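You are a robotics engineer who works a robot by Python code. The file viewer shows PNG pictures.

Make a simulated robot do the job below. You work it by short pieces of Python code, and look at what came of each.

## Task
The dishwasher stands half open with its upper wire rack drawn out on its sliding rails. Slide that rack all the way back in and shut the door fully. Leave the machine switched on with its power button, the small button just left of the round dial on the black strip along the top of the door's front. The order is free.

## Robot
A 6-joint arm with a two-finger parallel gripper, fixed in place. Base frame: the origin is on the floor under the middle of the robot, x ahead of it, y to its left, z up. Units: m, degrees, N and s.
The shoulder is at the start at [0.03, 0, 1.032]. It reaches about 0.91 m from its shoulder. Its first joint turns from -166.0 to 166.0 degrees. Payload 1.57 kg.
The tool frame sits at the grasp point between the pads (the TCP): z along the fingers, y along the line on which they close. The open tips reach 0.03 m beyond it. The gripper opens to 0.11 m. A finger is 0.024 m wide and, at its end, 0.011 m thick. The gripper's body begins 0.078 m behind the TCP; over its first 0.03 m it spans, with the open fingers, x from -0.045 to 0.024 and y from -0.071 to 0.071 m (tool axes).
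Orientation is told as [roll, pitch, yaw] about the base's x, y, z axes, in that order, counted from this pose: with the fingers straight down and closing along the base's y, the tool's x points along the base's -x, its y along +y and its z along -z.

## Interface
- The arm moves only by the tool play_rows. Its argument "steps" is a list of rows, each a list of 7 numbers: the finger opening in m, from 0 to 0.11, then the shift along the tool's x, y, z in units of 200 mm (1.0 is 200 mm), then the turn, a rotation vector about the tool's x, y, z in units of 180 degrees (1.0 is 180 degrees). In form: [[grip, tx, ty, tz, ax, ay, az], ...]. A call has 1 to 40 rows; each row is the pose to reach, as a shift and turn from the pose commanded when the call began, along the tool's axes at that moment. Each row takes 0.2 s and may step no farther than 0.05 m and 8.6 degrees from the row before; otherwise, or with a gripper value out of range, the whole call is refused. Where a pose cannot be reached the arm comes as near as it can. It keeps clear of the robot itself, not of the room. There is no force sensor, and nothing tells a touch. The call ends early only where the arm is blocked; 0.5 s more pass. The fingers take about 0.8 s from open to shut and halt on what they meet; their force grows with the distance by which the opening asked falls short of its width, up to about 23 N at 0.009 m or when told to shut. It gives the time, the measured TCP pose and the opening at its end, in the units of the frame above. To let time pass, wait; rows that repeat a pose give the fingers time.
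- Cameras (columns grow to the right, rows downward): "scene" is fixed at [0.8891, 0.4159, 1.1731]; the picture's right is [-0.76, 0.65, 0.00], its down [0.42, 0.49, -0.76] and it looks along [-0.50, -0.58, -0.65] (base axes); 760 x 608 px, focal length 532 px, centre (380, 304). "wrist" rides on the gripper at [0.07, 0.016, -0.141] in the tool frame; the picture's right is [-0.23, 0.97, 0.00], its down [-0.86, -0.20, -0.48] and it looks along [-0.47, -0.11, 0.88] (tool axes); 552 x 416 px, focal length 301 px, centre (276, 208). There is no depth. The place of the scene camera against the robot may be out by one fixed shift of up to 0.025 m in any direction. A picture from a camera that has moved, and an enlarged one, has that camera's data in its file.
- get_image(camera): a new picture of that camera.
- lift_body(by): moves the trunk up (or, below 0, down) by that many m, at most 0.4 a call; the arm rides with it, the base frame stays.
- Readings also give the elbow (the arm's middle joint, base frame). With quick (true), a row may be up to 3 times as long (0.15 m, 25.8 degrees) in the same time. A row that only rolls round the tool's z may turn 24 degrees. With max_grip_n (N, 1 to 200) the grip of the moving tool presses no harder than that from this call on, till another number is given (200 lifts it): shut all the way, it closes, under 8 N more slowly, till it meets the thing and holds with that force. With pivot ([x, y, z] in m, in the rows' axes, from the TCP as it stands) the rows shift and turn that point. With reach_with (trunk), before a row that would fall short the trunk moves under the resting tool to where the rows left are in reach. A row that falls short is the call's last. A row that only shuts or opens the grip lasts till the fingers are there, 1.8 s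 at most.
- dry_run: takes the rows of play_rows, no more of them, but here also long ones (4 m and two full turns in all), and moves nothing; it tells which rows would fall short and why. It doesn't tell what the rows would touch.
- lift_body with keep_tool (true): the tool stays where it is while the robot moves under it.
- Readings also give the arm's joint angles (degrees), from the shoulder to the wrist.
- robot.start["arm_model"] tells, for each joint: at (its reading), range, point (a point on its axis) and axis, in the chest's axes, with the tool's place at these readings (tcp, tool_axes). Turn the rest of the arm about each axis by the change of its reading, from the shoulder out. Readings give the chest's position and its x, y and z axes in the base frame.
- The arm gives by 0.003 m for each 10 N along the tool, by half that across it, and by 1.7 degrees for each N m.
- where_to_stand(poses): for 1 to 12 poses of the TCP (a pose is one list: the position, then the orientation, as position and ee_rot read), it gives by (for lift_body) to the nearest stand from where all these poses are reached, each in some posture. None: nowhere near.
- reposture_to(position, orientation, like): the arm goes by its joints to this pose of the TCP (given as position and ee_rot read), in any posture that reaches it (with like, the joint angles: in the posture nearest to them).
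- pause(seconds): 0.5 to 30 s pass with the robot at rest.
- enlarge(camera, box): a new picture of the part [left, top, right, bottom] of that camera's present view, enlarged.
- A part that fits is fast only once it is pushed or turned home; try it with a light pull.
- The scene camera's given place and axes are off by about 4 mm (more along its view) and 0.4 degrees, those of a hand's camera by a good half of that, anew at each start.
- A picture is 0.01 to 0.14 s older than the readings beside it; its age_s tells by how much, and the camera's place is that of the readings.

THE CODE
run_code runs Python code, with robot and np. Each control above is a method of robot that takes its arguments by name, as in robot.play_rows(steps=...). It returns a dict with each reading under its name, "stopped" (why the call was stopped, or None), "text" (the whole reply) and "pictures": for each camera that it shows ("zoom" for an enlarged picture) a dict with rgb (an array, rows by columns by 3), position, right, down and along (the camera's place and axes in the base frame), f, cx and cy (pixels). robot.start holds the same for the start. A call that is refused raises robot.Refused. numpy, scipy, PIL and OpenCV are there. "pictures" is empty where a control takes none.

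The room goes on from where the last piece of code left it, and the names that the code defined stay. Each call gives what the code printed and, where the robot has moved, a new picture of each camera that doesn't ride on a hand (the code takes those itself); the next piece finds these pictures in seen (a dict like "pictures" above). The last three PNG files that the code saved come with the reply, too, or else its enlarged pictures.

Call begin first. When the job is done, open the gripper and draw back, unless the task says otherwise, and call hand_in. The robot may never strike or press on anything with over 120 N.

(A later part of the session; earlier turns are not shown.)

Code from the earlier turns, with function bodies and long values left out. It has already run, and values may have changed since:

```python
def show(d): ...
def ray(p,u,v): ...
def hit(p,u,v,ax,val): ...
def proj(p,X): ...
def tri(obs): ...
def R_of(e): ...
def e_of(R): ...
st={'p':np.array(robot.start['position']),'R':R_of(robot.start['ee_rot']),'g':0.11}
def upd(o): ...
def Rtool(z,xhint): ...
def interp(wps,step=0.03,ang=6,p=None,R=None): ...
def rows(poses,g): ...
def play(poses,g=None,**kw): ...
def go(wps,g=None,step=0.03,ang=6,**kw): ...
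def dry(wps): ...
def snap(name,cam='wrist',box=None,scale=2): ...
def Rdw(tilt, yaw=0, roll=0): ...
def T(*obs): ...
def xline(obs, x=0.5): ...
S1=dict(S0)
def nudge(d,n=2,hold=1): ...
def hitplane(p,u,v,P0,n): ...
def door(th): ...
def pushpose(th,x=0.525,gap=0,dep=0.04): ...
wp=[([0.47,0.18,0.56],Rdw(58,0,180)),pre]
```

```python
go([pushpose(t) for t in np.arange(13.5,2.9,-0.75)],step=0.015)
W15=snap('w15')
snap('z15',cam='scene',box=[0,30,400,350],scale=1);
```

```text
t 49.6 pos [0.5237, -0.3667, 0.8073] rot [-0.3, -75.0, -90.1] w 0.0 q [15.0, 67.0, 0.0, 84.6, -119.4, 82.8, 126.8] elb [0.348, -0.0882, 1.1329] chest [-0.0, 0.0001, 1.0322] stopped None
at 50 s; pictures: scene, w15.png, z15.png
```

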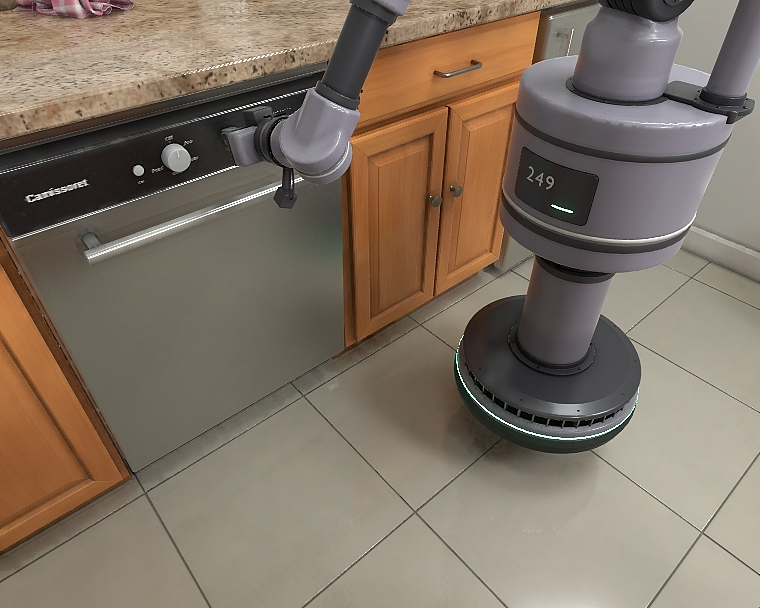

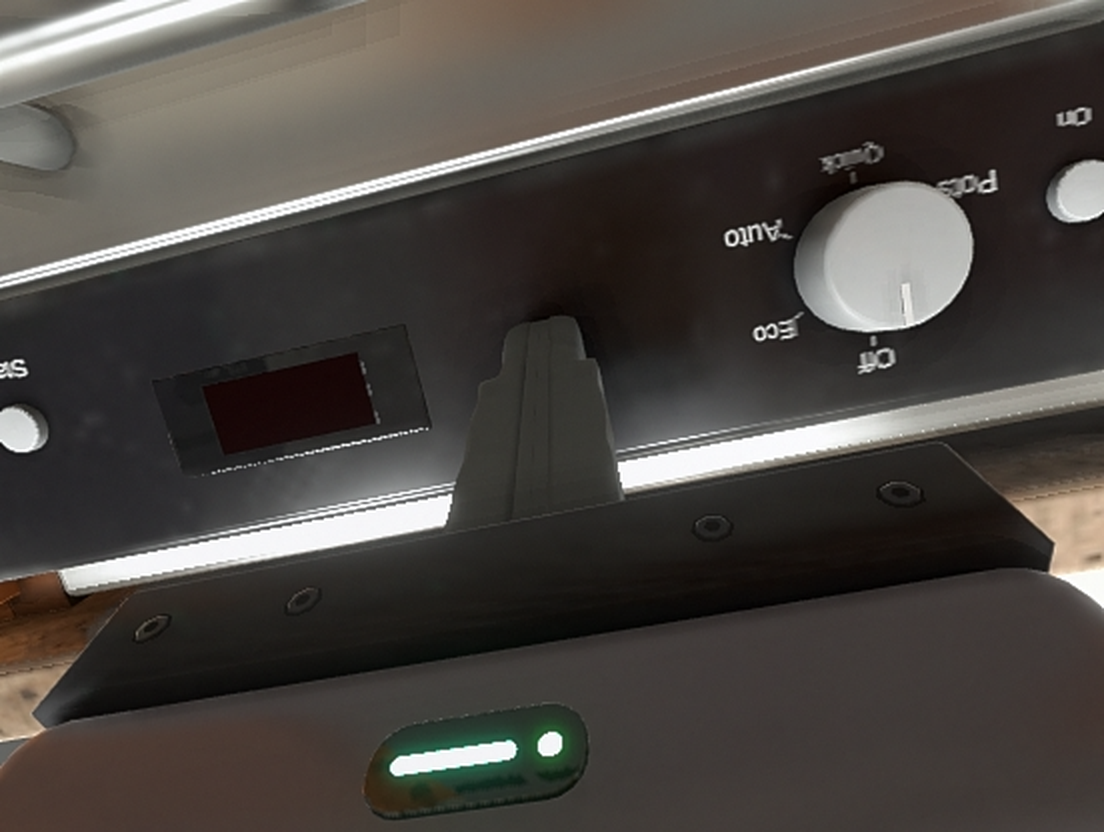

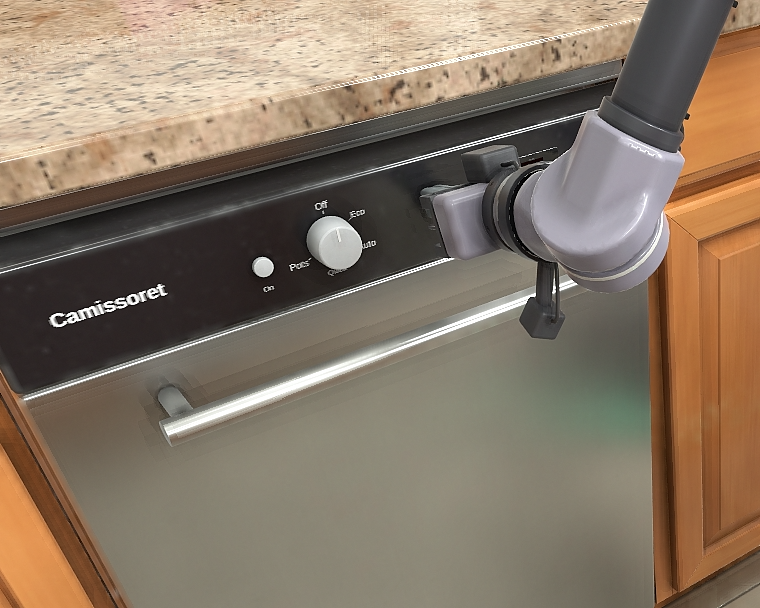

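```python
lag=0
for i in range(14):
    m=nudge([0,-0.005,0.0003],n=2,hold=1);lag+=0.005+m[1];print('  moved',m,'lag',round(lag,4))
    if lag>0.006: break
W16=snap('w16')
snap('z16',cam='scene',box=[0,30,400,350],scale=1);
```

```text
t 50.3 pos [0.5237, -0.3735, 0.8076] rot [-0.3, -75.0, -90.1] w 0.0 q [15.6, 67.2, 0.0, 84.1, -119.7, 82.5, 126.6] elb [0.3483, -0.0894, 1.1318] chest [0.0001, 0.0, 1.0322] stopped None
  moved [ 0.     -0.0068  0.0003] lag -0.0018
t 51.0 pos [0.5235, -0.3772, 0.8085] rot [-0.2, -75.1, -90.2] w 0.0 q [16.2, 67.4, 0.0, 83.6, -119.9, 82.1, 126.4] elb [0.3489, -0.0884, 1.1313] chest [0.0001, 0.0, 1.0322] stopped None
  moved [-0.0002 -0.0037  0.0009] lag -0.0005
t 51.8 pos [0.5238, -0.384, 0.809] rot [-0.3, -75.1, -90.2] w 0.0 q [16.7, 67.5, 0.0, 83.2, -120.2, 81.8, 126.4] elb [0.3474, -0.0957, 1.1272] chest [0.0001, 0.0, 1.0322] stopped None
  moved [ 0.0003 -0.0068  0.0005] lag -0.0023
t 52.5 pos [0.5228, -0.3877, 0.8071] rot [-0.2, -75.1, -90.1] w 0.0 q [17.2, 67.7, 0.0, 82.8, -120.4, 81.4, 126.3] elb [0.3492, -0.0994, 1.1287] chest [0.0001, 0.0, 1.0322] stopped None
  moved [-0.001  -0.0037 -0.0019] lag -0.001
t 53.3 pos [0.5238, -0.3937, 0.8097] rot [-0.4, -74.9, -90.0] w 0.0 q [17.8, 67.7, 0.0, 82.5, -120.6, 81.0, 126.0] elb [0.3439, -0.1025, 1.1293] chest [0.0002, 0.0, 1.0322] stopped None
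  moved [ 0.001  -0.006   0.0026] lag -0.002
t 54.3 pos [0.5249, -0.3979, 0.8086] rot [-0.3, -74.9, -90.1] w 0.0 q [18.3, 67.7, 0.0, 82.2, -120.8, 80.6, 126.0] elb [0.3475, -0.1061, 1.1276] chest [0.0002, 0.0001, 1.0322] stopped None
  moved [ 0.0011 -0.0042 -0.0011] lag -0.0012
t 55.1 pos [0.5231, -0.4031, 0.8107] rot [-0.3, -74.9, -90.1] w 0.0 q [18.7, 67.8, 0.0, 81.9, -121.0, 80.3, 125.8] elb [0.3419, -0.1063, 1.1274] chest [-0.0, 0.0005, 1.0322] stopped None
  moved [-0.0018 -0.0052  0.0021] lag -0.0014
t 55.8 pos [0.5232, -0.4032, 0.8107] rot [-0.5, -75.1, -90.0] w 0.0 q [18.7, 67.9, 0.0, 81.7, -120.9, 80.3, 125.7] elb [0.345, -0.1041, 1.128] chest [0.0005, 0.0009, 1.0327] stopped None
  moved [ 0.0001 -0.0001  0.    ] lag 0.0035
t 56.5 pos [0.5231, -0.4032, 0.8107] rot [-0.6, -75.0, -89.8] w 0.0 q [18.8, 67.9, 0.0, 81.7, -120.9, 80.2, 125.7] elb [0.345, -0.1041, 1.128] chest [0.0003, 0.0014, 1.0327] stopped None
  moved [-0.0001  0.      0.    ] lag 0.0085
at 57 s; pictures: scene, w16.png, z16.png
```

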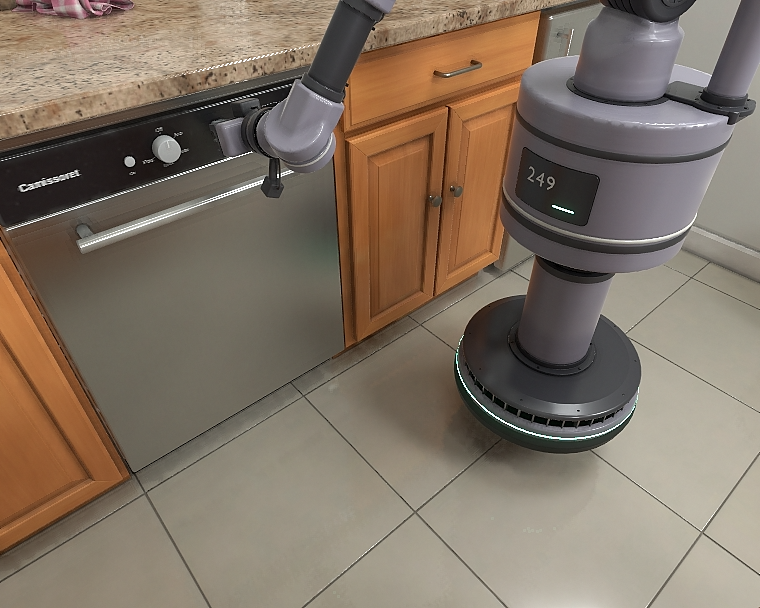

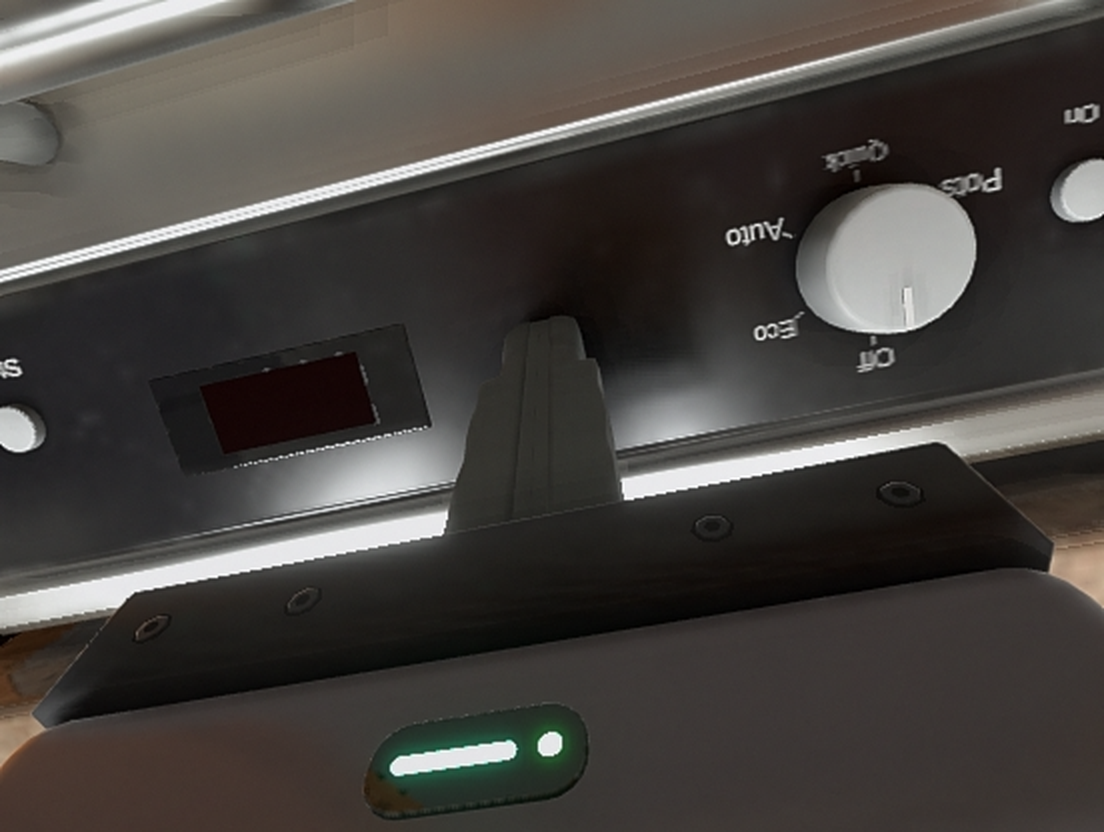

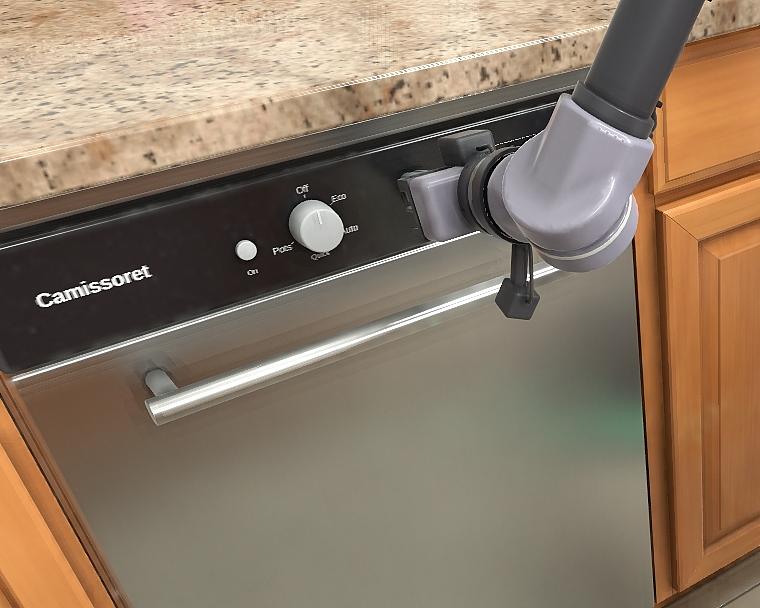

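```python
nudge([0,0.03,0],n=4,hold=1)
go([([0.50,-0.25,0.80],Rdw(25,0,180))],step=0.02)
robot.pause(seconds=1.0)
W17=snap('w17')
Z17=snap('z17',cam='scene',box=[240,30,400,158],scale=1)
Z17b=snap('z17b',cam='scene',box=[0,30,400,350],scale=1)
```

```text
t 57.6 pos [0.5239, -0.3831, 0.8099] rot [-0.2, -75.1, -90.3] w 0.0 q [16.8, 67.3, 0.0, 83.5, -120.3, 81.7, 126.5] elb [0.346, -0.0938, 1.1312] chest [-0.0003, 0.0008, 1.0332] stopped None
t 59.5 pos [0.4995, -0.249, 0.8003] rot [0.4, -65.3, -90.0] w 0.0 q [3.5, 58.6, 0.0, 98.7, -105.4, 77.7, 133.3] elb [0.3388, -0.0211, 1.1811] chest [-0.0003, 0.0005, 1.0332] stopped None
at 60 s; pictures: scene, w17.png, z17.png, z17b.png
```

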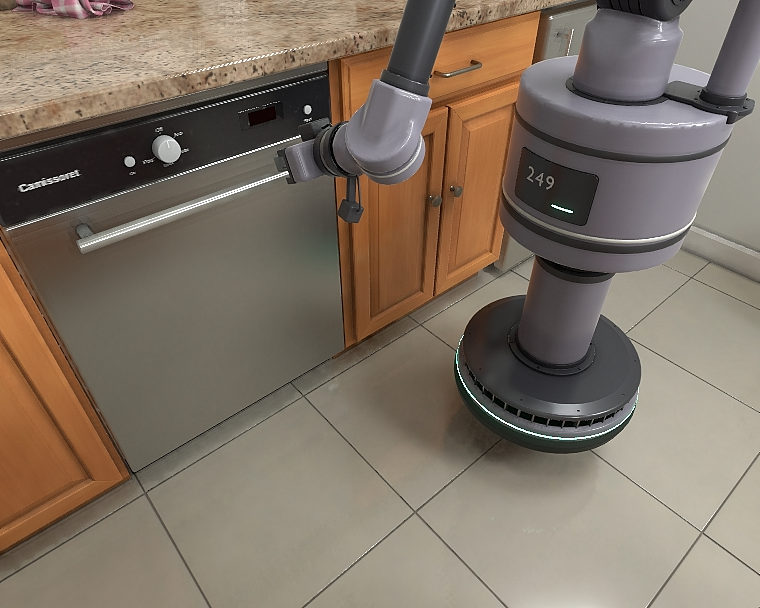

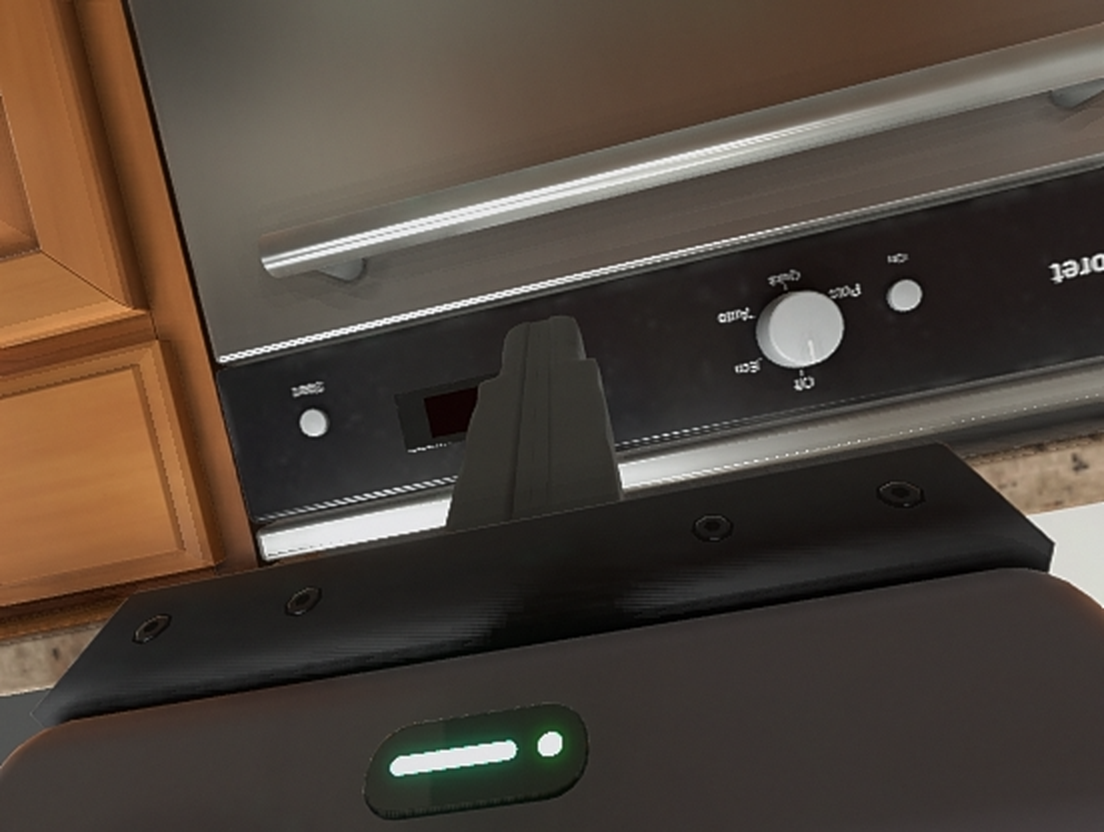

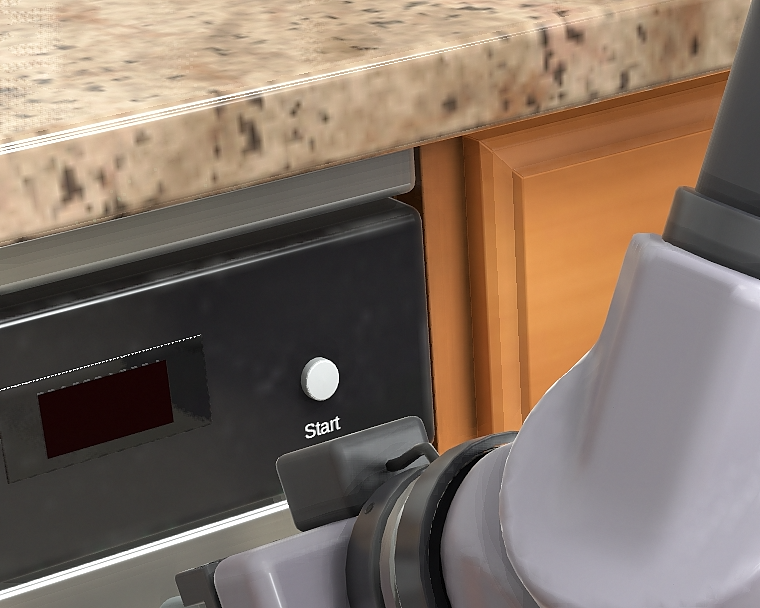

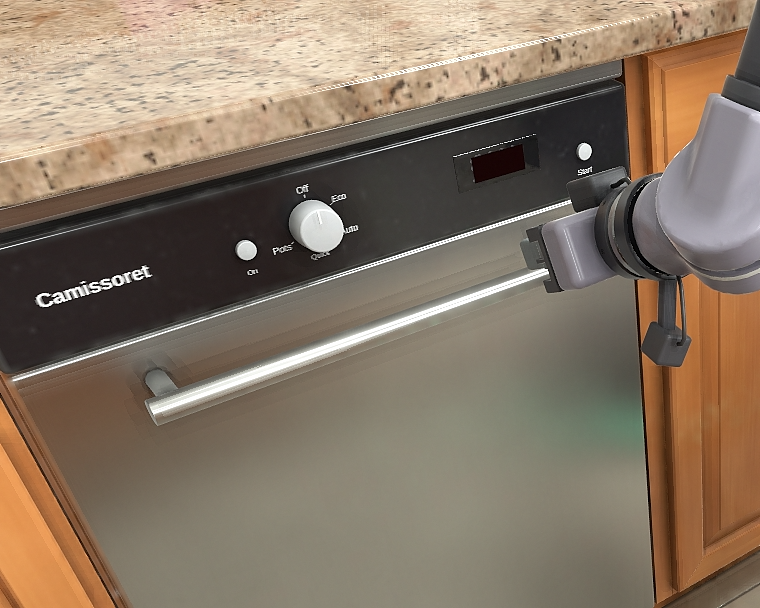

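```python
print('On');on=T((W16,1088,190,2),(W17,905,296,2))
print('Start');sb=T((W16,12,428,2),(W17,313,423,2))
print('On label');T((W16,1081,114,2),(W17,897,258,2))
print('Off tick');T((W16,873,340,2),(W17,801,372,2))
print(proj(S1,on),proj(S1,sb),(246/1.9,30+251/1.9),(240+321/4.75,30+379/4.75))
Zb=snap('zb',cam='scene',box=[280,280,400,376],scale=1)
go([([0.45,-0.22,0.66],Rdw(50,0,180))],step=0.03)
W18=snap('w18')
```

```text
On
[ 0.6787 -0.4349  0.7897] [array([ 0.2, -0.5]), array([-0.1,  0.2])]
Start
[ 0.3375 -0.4333  0.7897] [array([-0.1, -0.1]), array([0.1, 0.1])]
On label
[ 0.6795 -0.4379  0.769 ] [array([ 0.2, -1.2]), array([-0. ,  0.5])]
Off tick
[ 0.6168 -0.4306  0.8183] [array([ 0.5, -0.5]), array([-0.3,  0.3])]
[131.4317 161.8831] [310.443  110.1648] (129.47368421052633, 162.10526315789474) (307.57894736842104, 109.78947368421052)
t 62.1 pos [0.4506, -0.2209, 0.6588] rot [0.1, -40.0, -90.5] w 0.0 q [8.8, 64.4, 0.0, 103.8, -96.2, 46.2, 149.4] elb [0.3517, -0.048, 1.1469] chest [-0.0005, 0.0006, 1.0332] stopped None
at 62 s; pictures: scene, zb.png, w18.png
```

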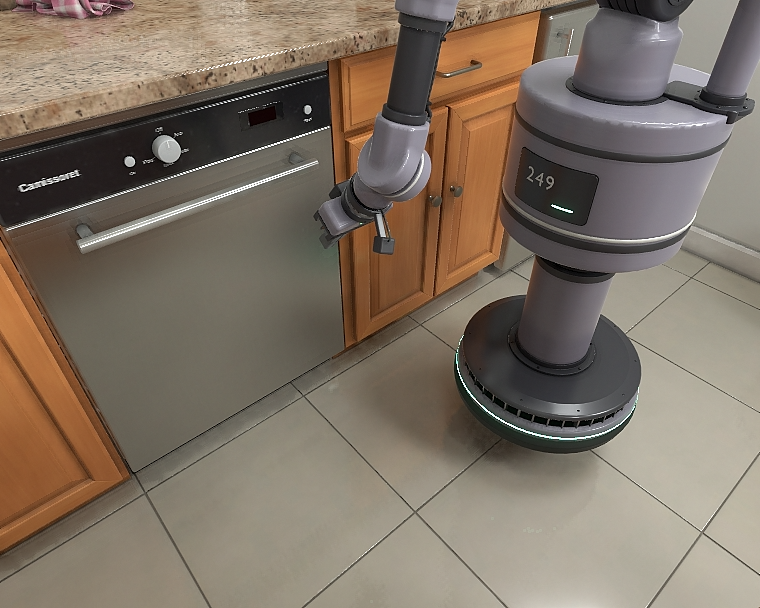

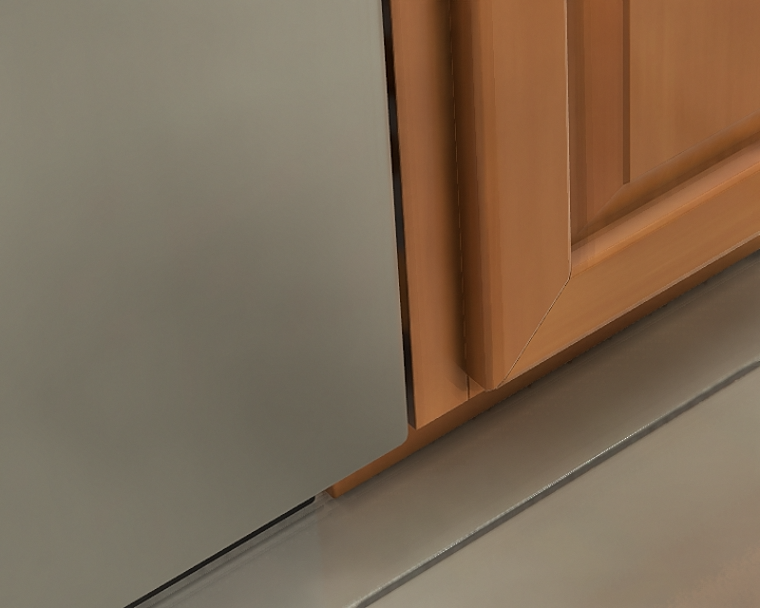

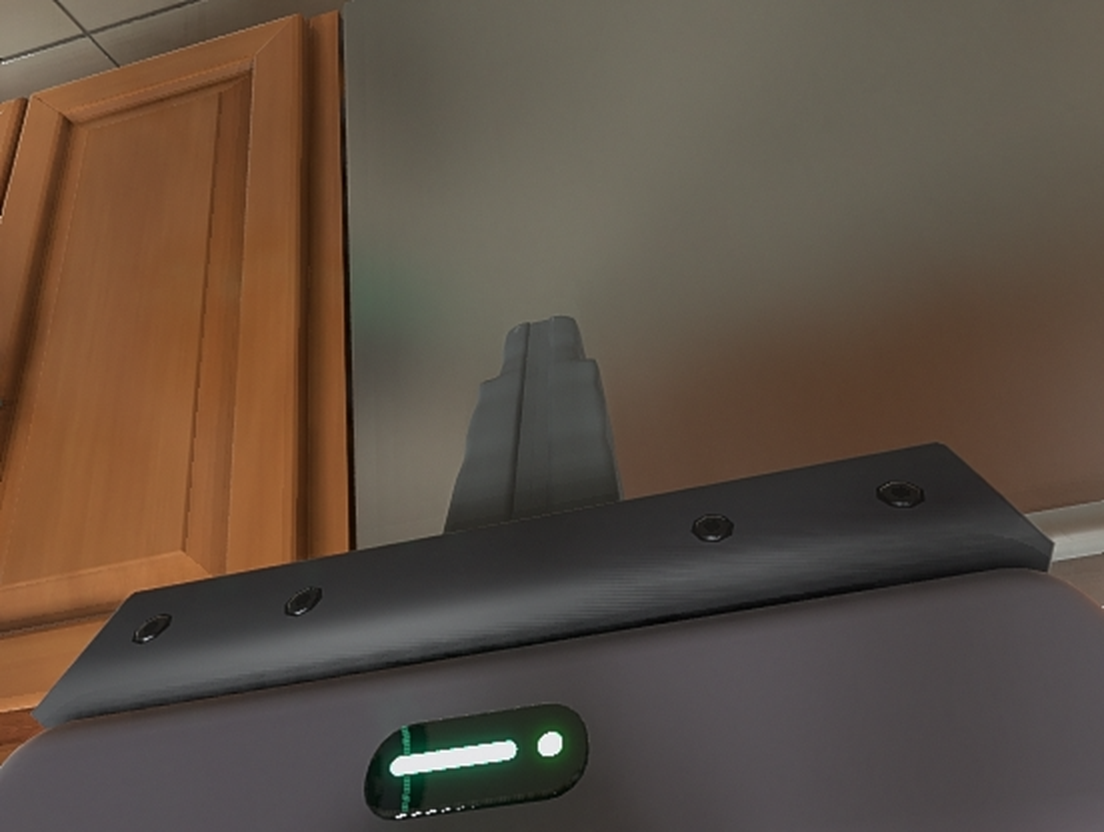

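```python
Rb=Rdw(10,15,180)
def tippose(tip,R): return (np.array(tip)-R@np.array([0,0,0.03]),R)
wp=[([0.58,-0.22,0.79],Rdw(20,10,180)),tippose([0.679,-0.38,0.79],Rb)]
dry(wp+[tippose([0.679,-0.445,0.79],Rb)])
go(wp[:1])
Zt=snap('zt',cam='scene',box=[280,60,400,156],scale=1)
Zm=snap('zm',cam='scene',box=[280,170,400,266],scale=1)
print(hit(Zb,407,435,0,0.285),hit(Zb,382,5,0,0.285))
```

```text
10 every row is in reach
t 63.9 pos [0.5791, -0.2199, 0.789] rot [-0.6, -69.4, -79.3] w 0.0 q [-0.5, 66.0, 0.0, 86.1, -111.0, 79.8, 127.1] elb [0.356, 0.0039, 1.1362] chest [-0.0003, 0.0006, 1.0332] stopped None
[ 0.285  -0.4406  0.1272] [ 0.285  -0.4397  0.365 ]
at 64 s; pictures: scene, zt.png, zm.png
```

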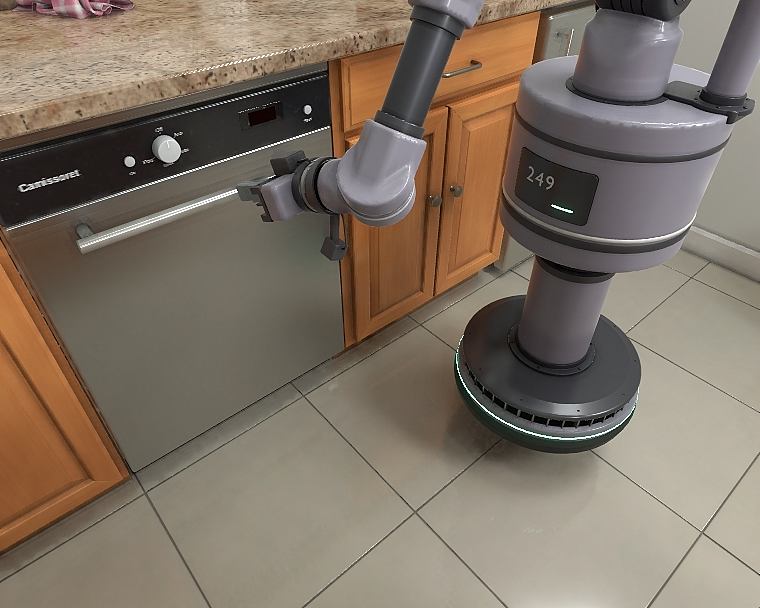

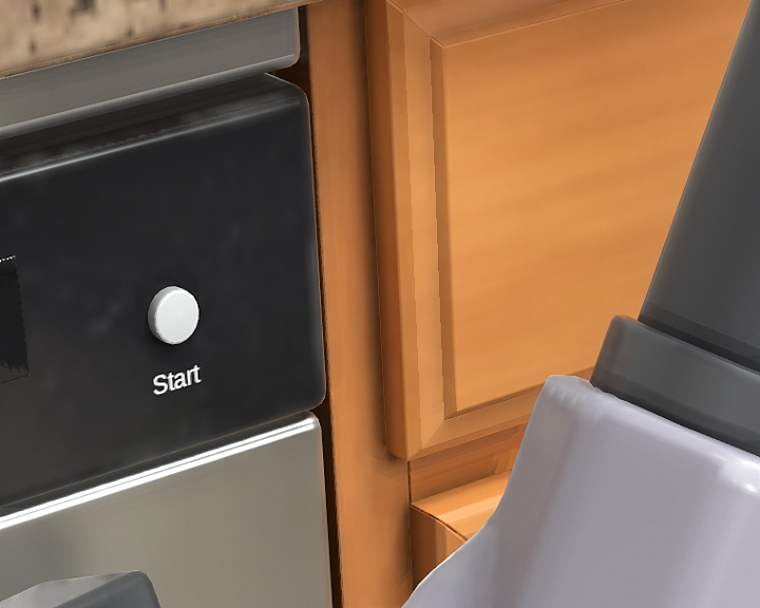

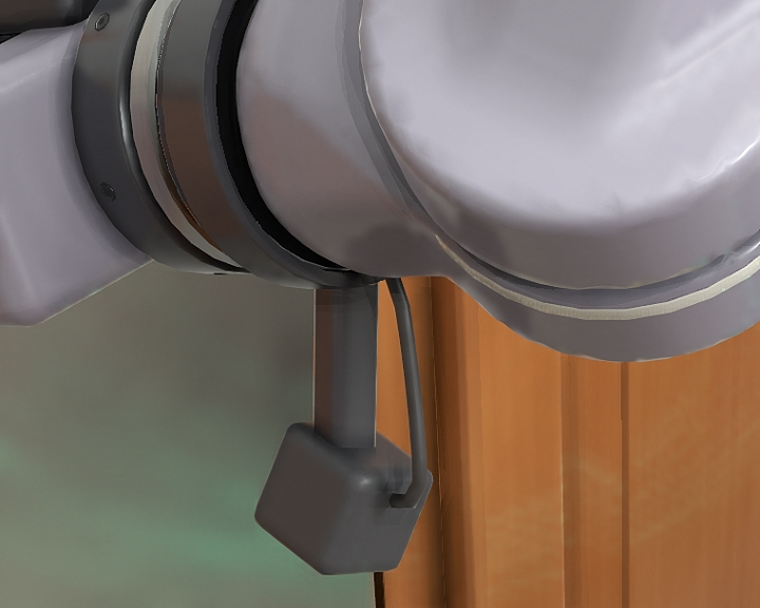

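```python
Rb=Rdw(8,15,180)
go([tippose([0.683,-0.40,0.787],Rb)],step=0.02)
W19=snap('w19')
Z19=snap('z19',box=[207,100,345,204],scale=1)
Zs=snap('zs',cam='scene',box=[90,110,220,214],scale=1)
```

```text
t 66.2 pos [0.6759, -0.3696, 0.7927] rot [0.5, -82.6, -75.6] w 0.0 q [13.3, 86.2, 0.0, 47.5, -126.0, 76.0, 113.9] elb [0.3646, -0.0797, 1.0173] chest [-0.0002, 0.0005, 1.0332] stopped None
at 66 s; pictures: scene, w19.png, z19.png, zs.png
```

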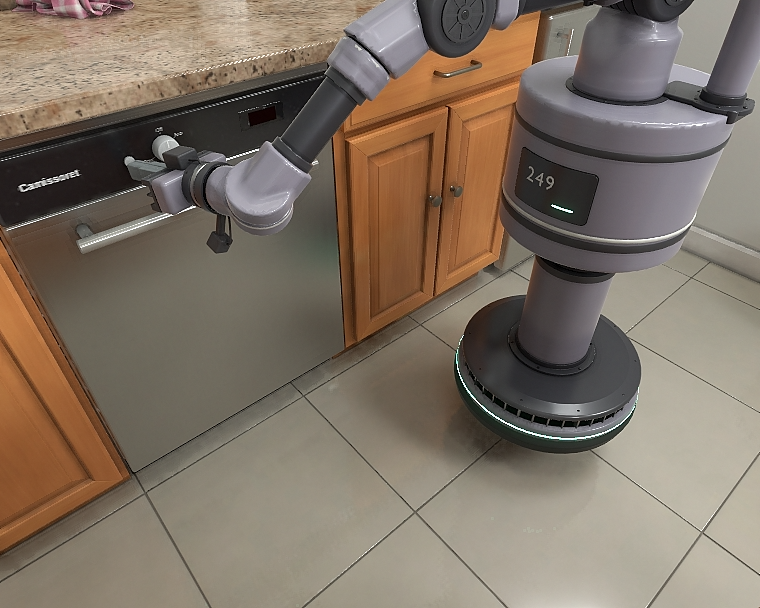

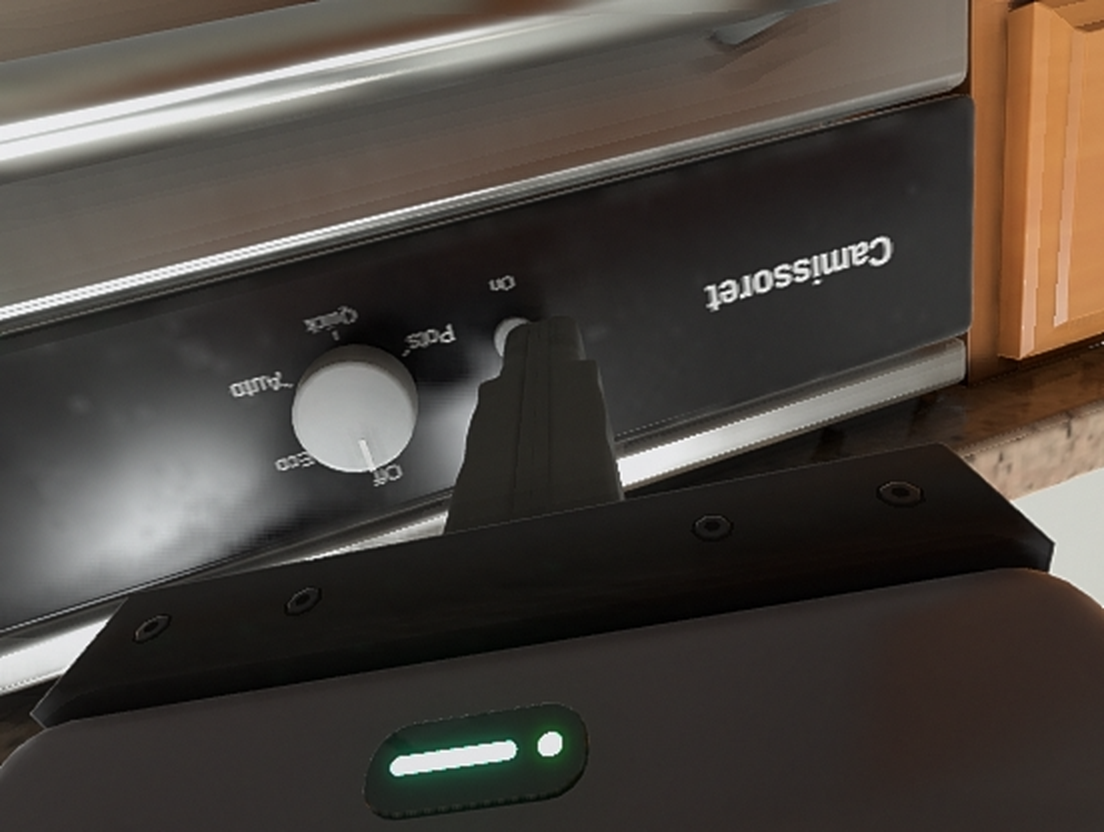

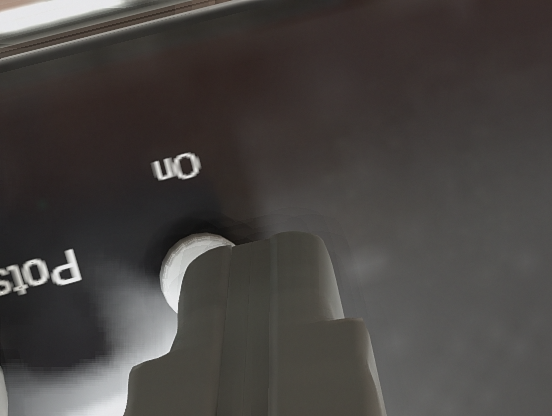

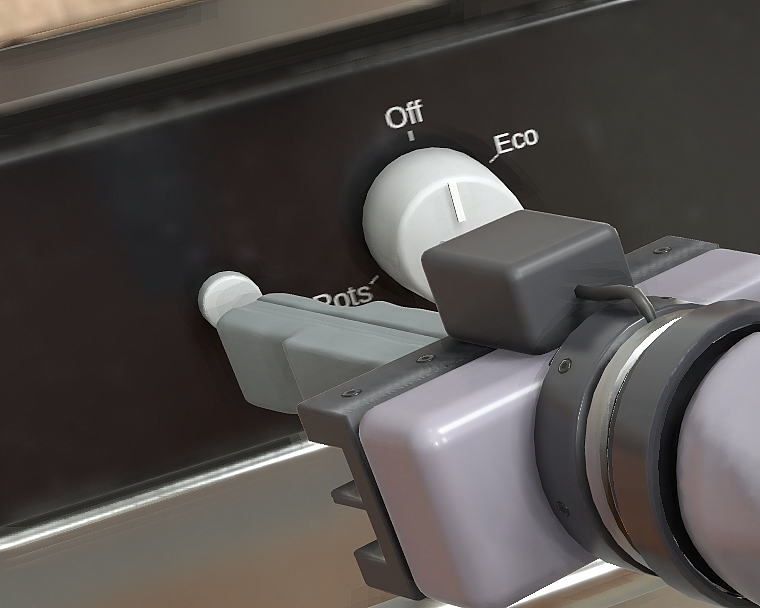

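```python
print(hit(Z19,206,281,1,-0.431),hit(Z19,176,166,1,-0.436))
T((W16,1088,190,2),(W17,905,296,2),(Z19,206,281,1))
go([tippose([0.682,-0.421,0.787],Rb)],step=0.007)
print(st['p']+st['R']@[0,0,0.03])
Z20=snap('z20',box=[207,100,345,204],scale=1)
Zs=snap('zs',cam='scene',box=[90,110,220,214],scale=1)
```

```text
[ 0.6769 -0.431   0.7877] [ 0.6775 -0.436   0.7676]
[ 0.6777 -0.4338  0.7892] [array([-0.1, -1.1]), array([-0.6, -0.1]), array([3.6, 4.1])]
t 67.4 pos [0.675, -0.3949, 0.7916] rot [-1.3, -82.1, -73.5] w 0.0 q [15.5, 87.7, 0.0, 44.1, -125.4, 73.2, 112.7] elb [0.3654, -0.0909, 1.01] chest [-0.0004, 0.0006, 1.0332] stopped None
[ 0.6828 -0.4236  0.7875]
at 67 s; pictures: scene, z20.png, zs.png
```

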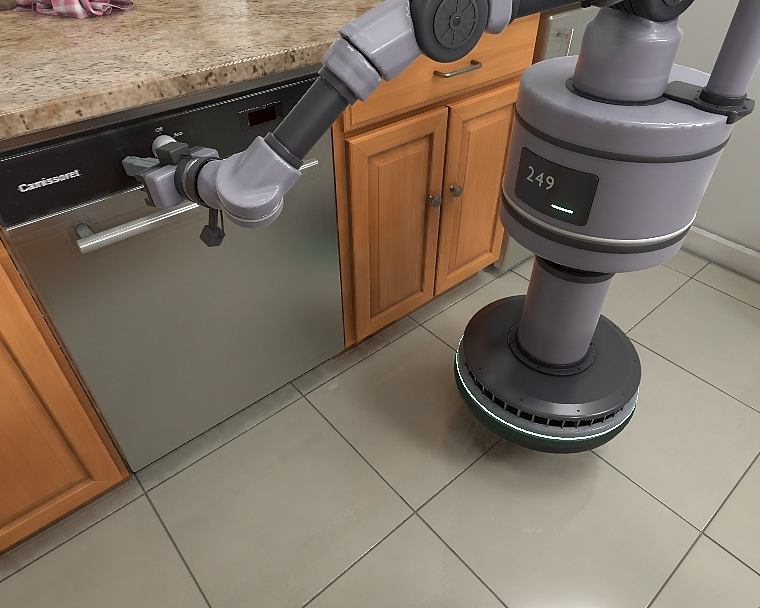

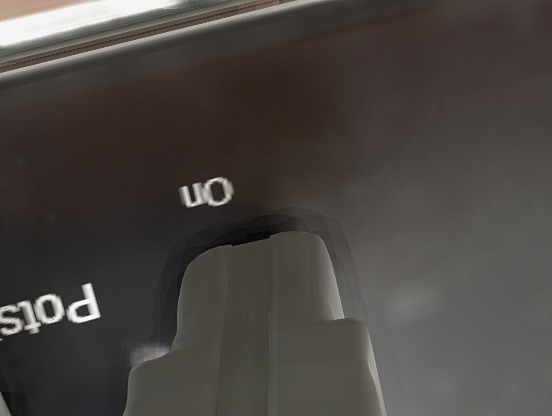

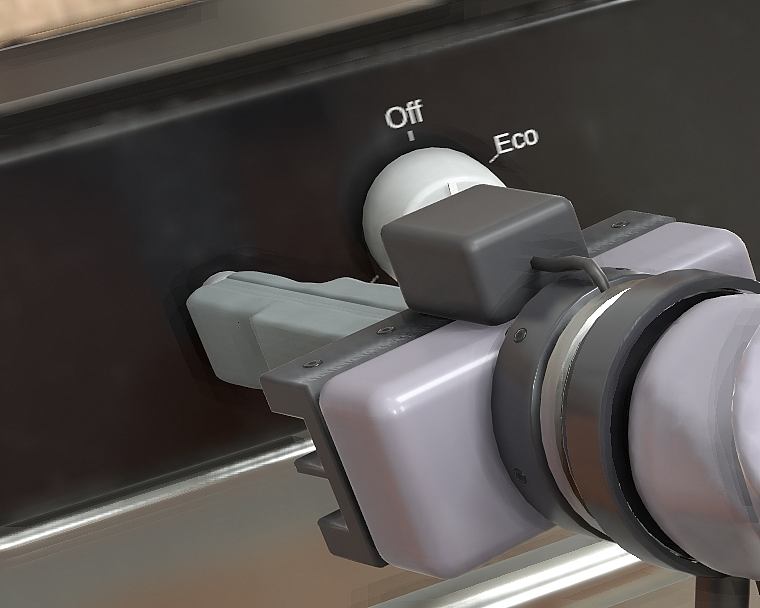

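```python
nudge([-0.001,0.0,-0.003],n=1,hold=1)
lag=0
for i in range(6):
    m=nudge([0,-0.003,0],n=1,hold=1);lag+=0.003+m[1]
    d=robot.enlarge(camera='scene',box=[225,90,325,140])['pictures']['zoom']['rgb']
    h,w=d.shape[:2]
    print('  tip',st['p']+st['R']@[0,0,0.03],'lag',round(lag,4),'display',d[int(h*.45):int(h*.6),int(w*.28):int(w*.46)].reshape(-1,3).max(0))
    if lag>0.0035: break
Zs=snap('zs',cam='scene',box=[90,60,330,252],scale=1)
```

```text
t 67.9 pos [0.6732, -0.3934, 0.7883] rot [-1.3, -82.1, -73.5] w 0.0 q [15.5, 88.0, 0.0, 44.2, -125.7, 73.3, 113.2] elb [0.36, -0.0895, 1.0088] chest [-0.0002, 0.0005, 1.0332] stopped None
t 68.8 pos [0.6733, -0.3977, 0.7871] rot [-1.3, -82.0, -73.8] w 0.0 q [15.8, 88.2, 0.0, 43.7, -125.6, 73.0, 113.0] elb [0.3619, -0.0953, 1.0049] chest [-0.0003, 0.0006, 1.0332] stopped None
  tip [ 0.6809 -0.4264  0.7829] lag -0.0013 display [64 62 58]
t 69.4 pos [0.6723, -0.3992, 0.7882] rot [-1.3, -82.0, -73.7] w 0.0 q [16.0, 88.1, 0.0, 43.7, -125.8, 72.7, 113.2] elb [0.361, -0.0957, 1.0071] chest [-0.0003, 0.0007, 1.0332] stopped None
  tip [ 0.68   -0.4279  0.784 ] lag 0.0002 display [255 255 252]
t 69.9 pos [0.6734, -0.4013, 0.7892] rot [-1.4, -82.0, -73.6] w 0.0 q [16.2, 88.2, 0.0, 43.6, -125.8, 72.5, 113.2] elb [0.363, -0.0964, 1.0045] chest [-0.0002, 0.001, 1.0332] stopped None
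  tip [ 0.6811 -0.43    0.785 ] lag 0.0011 display [255 255 251]
t 70.4 pos [0.6735, -0.4018, 0.7892] rot [-1.6, -81.8, -73.3] w 0.0 q [16.3, 88.1, 0.0, 43.6, -125.7, 72.3, 113.2] elb [0.3569, -0.095, 1.0056] chest [-0.0001, 0.0013, 1.0331] stopped None
  tip [ 0.6812 -0.4305  0.7849] lag 0.0036 display [255 255 250]
at 70 s; pictures: scene, zs.png
```

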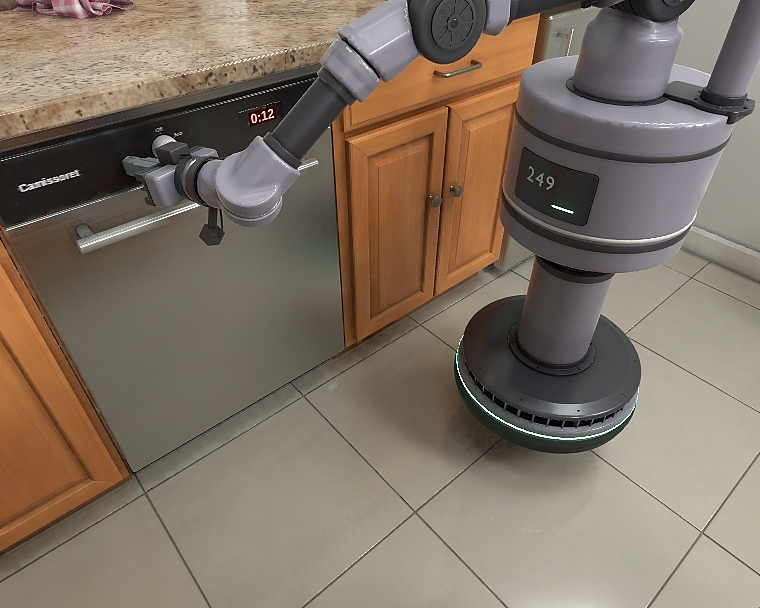

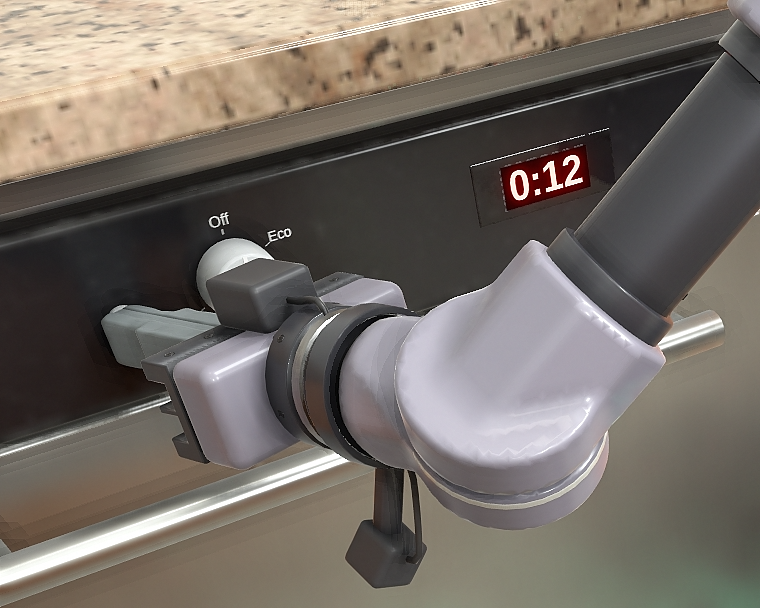

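```python
nudge([0,0.05,0],n=4,hold=0)
go([([0.56,-0.18,0.84],Rdw(25,8,180))])
go([([0.50,-0.02,0.90],Rdw(35,0,180))],g=0.11)
o=robot.pause(seconds=4);upd(o)
snap('wf');snap('zf',cam='scene',box=[0,30,400,350],scale=1);
```

```text
t 71.6 pos [0.6739, -0.3553, 0.7893] rot [-1.2, -82.0, -73.8] w 0.0 q [11.9, 85.4, 0.0, 50.1, -126.0, 77.3, 114.6] elb [0.3647, -0.0699, 1.0224] chest [-0.0003, 0.0006, 1.0332] stopped None
t 73.7 pos [0.5595, -0.1802, 0.8395] rot [-0.1, -65.2, -81.7] w 0.0 q [-4.4, 56.0, 0.0, 93.0, -102.2, 79.3, 123.5] elb [0.3349, 0.0251, 1.1936] chest [-0.0002, 0.0004, 1.0332] stopped None
t 75.6 pos [0.5004, -0.0206, 0.9008] rot [0.2, -54.8, -90.1] w 0.1098 q [-20.7, 44.0, 0.0, 94.5, -78.8, 90.7, 113.6] elb [0.2748, 0.094, 1.2559] chest [-0.0001, 0.0005, 1.0332] stopped None
t 79.6 pos [0.5001, -0.021, 0.9007] rot [0.2, -54.7, -90.1] w 0.1098 q [-20.6, 44.0, 0.0, 94.4, -78.8, 90.7, 113.4] elb [0.2786, 0.0922, 1.2534] chest [-0.0003, 0.0006, 1.0332] stopped None
at 80 s; pictures: scene, wf.png, zf.png
```

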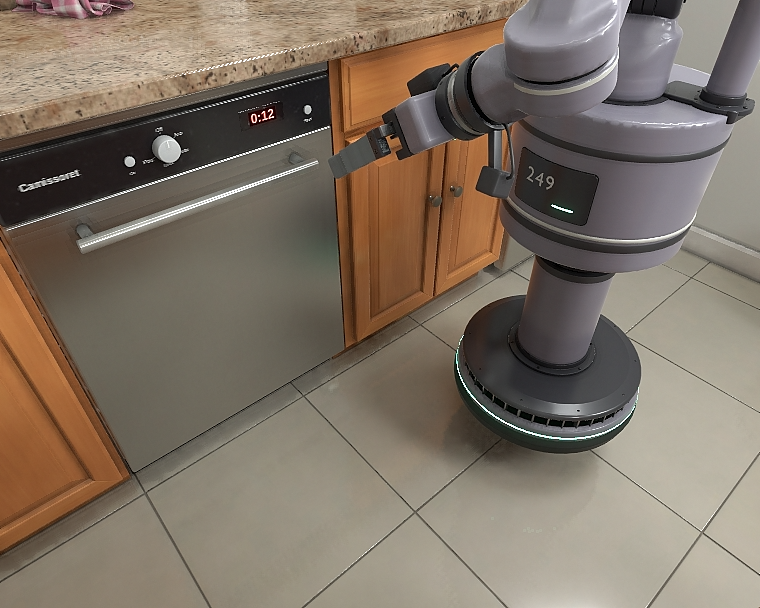

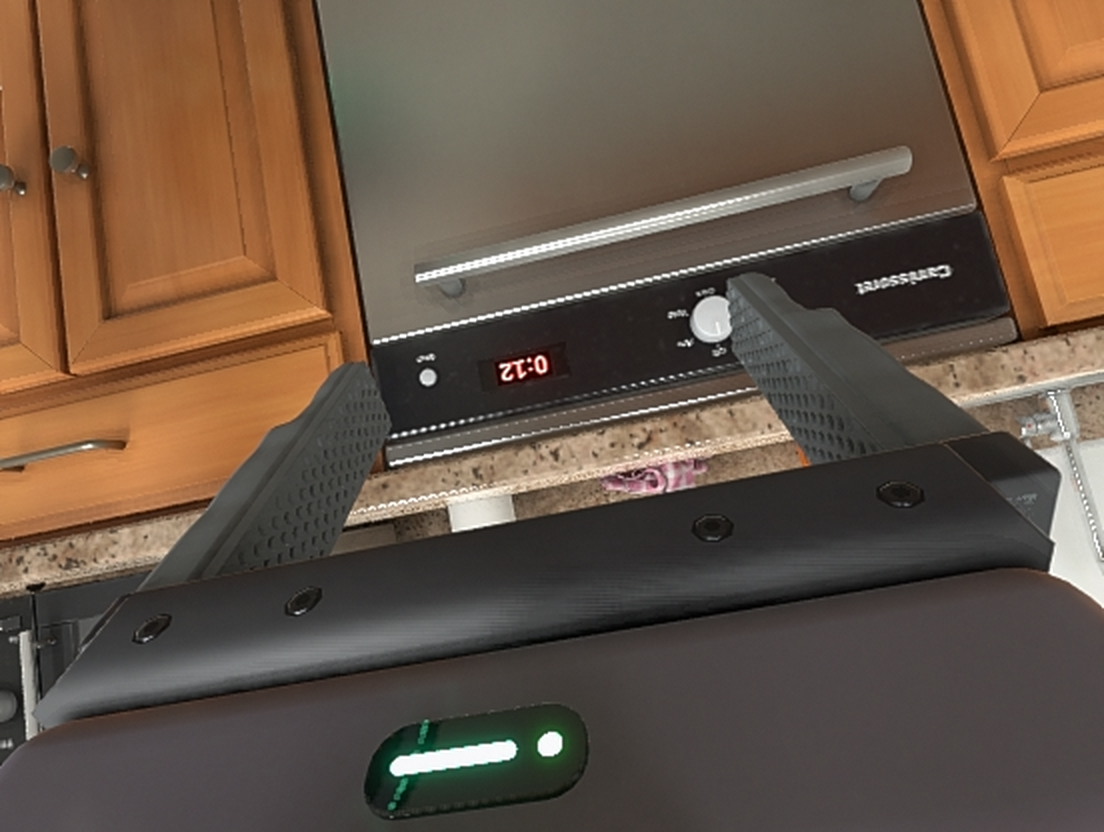

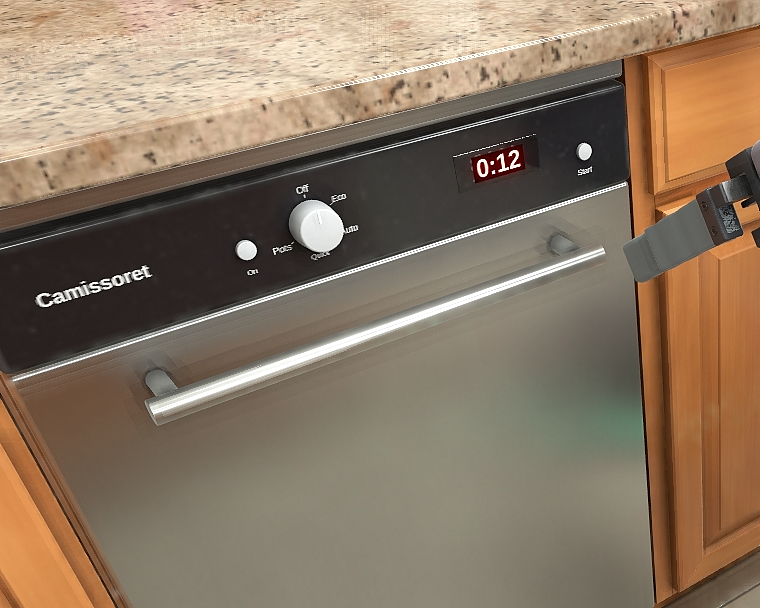

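Request:
hand_in()

```text
Handed in.
```

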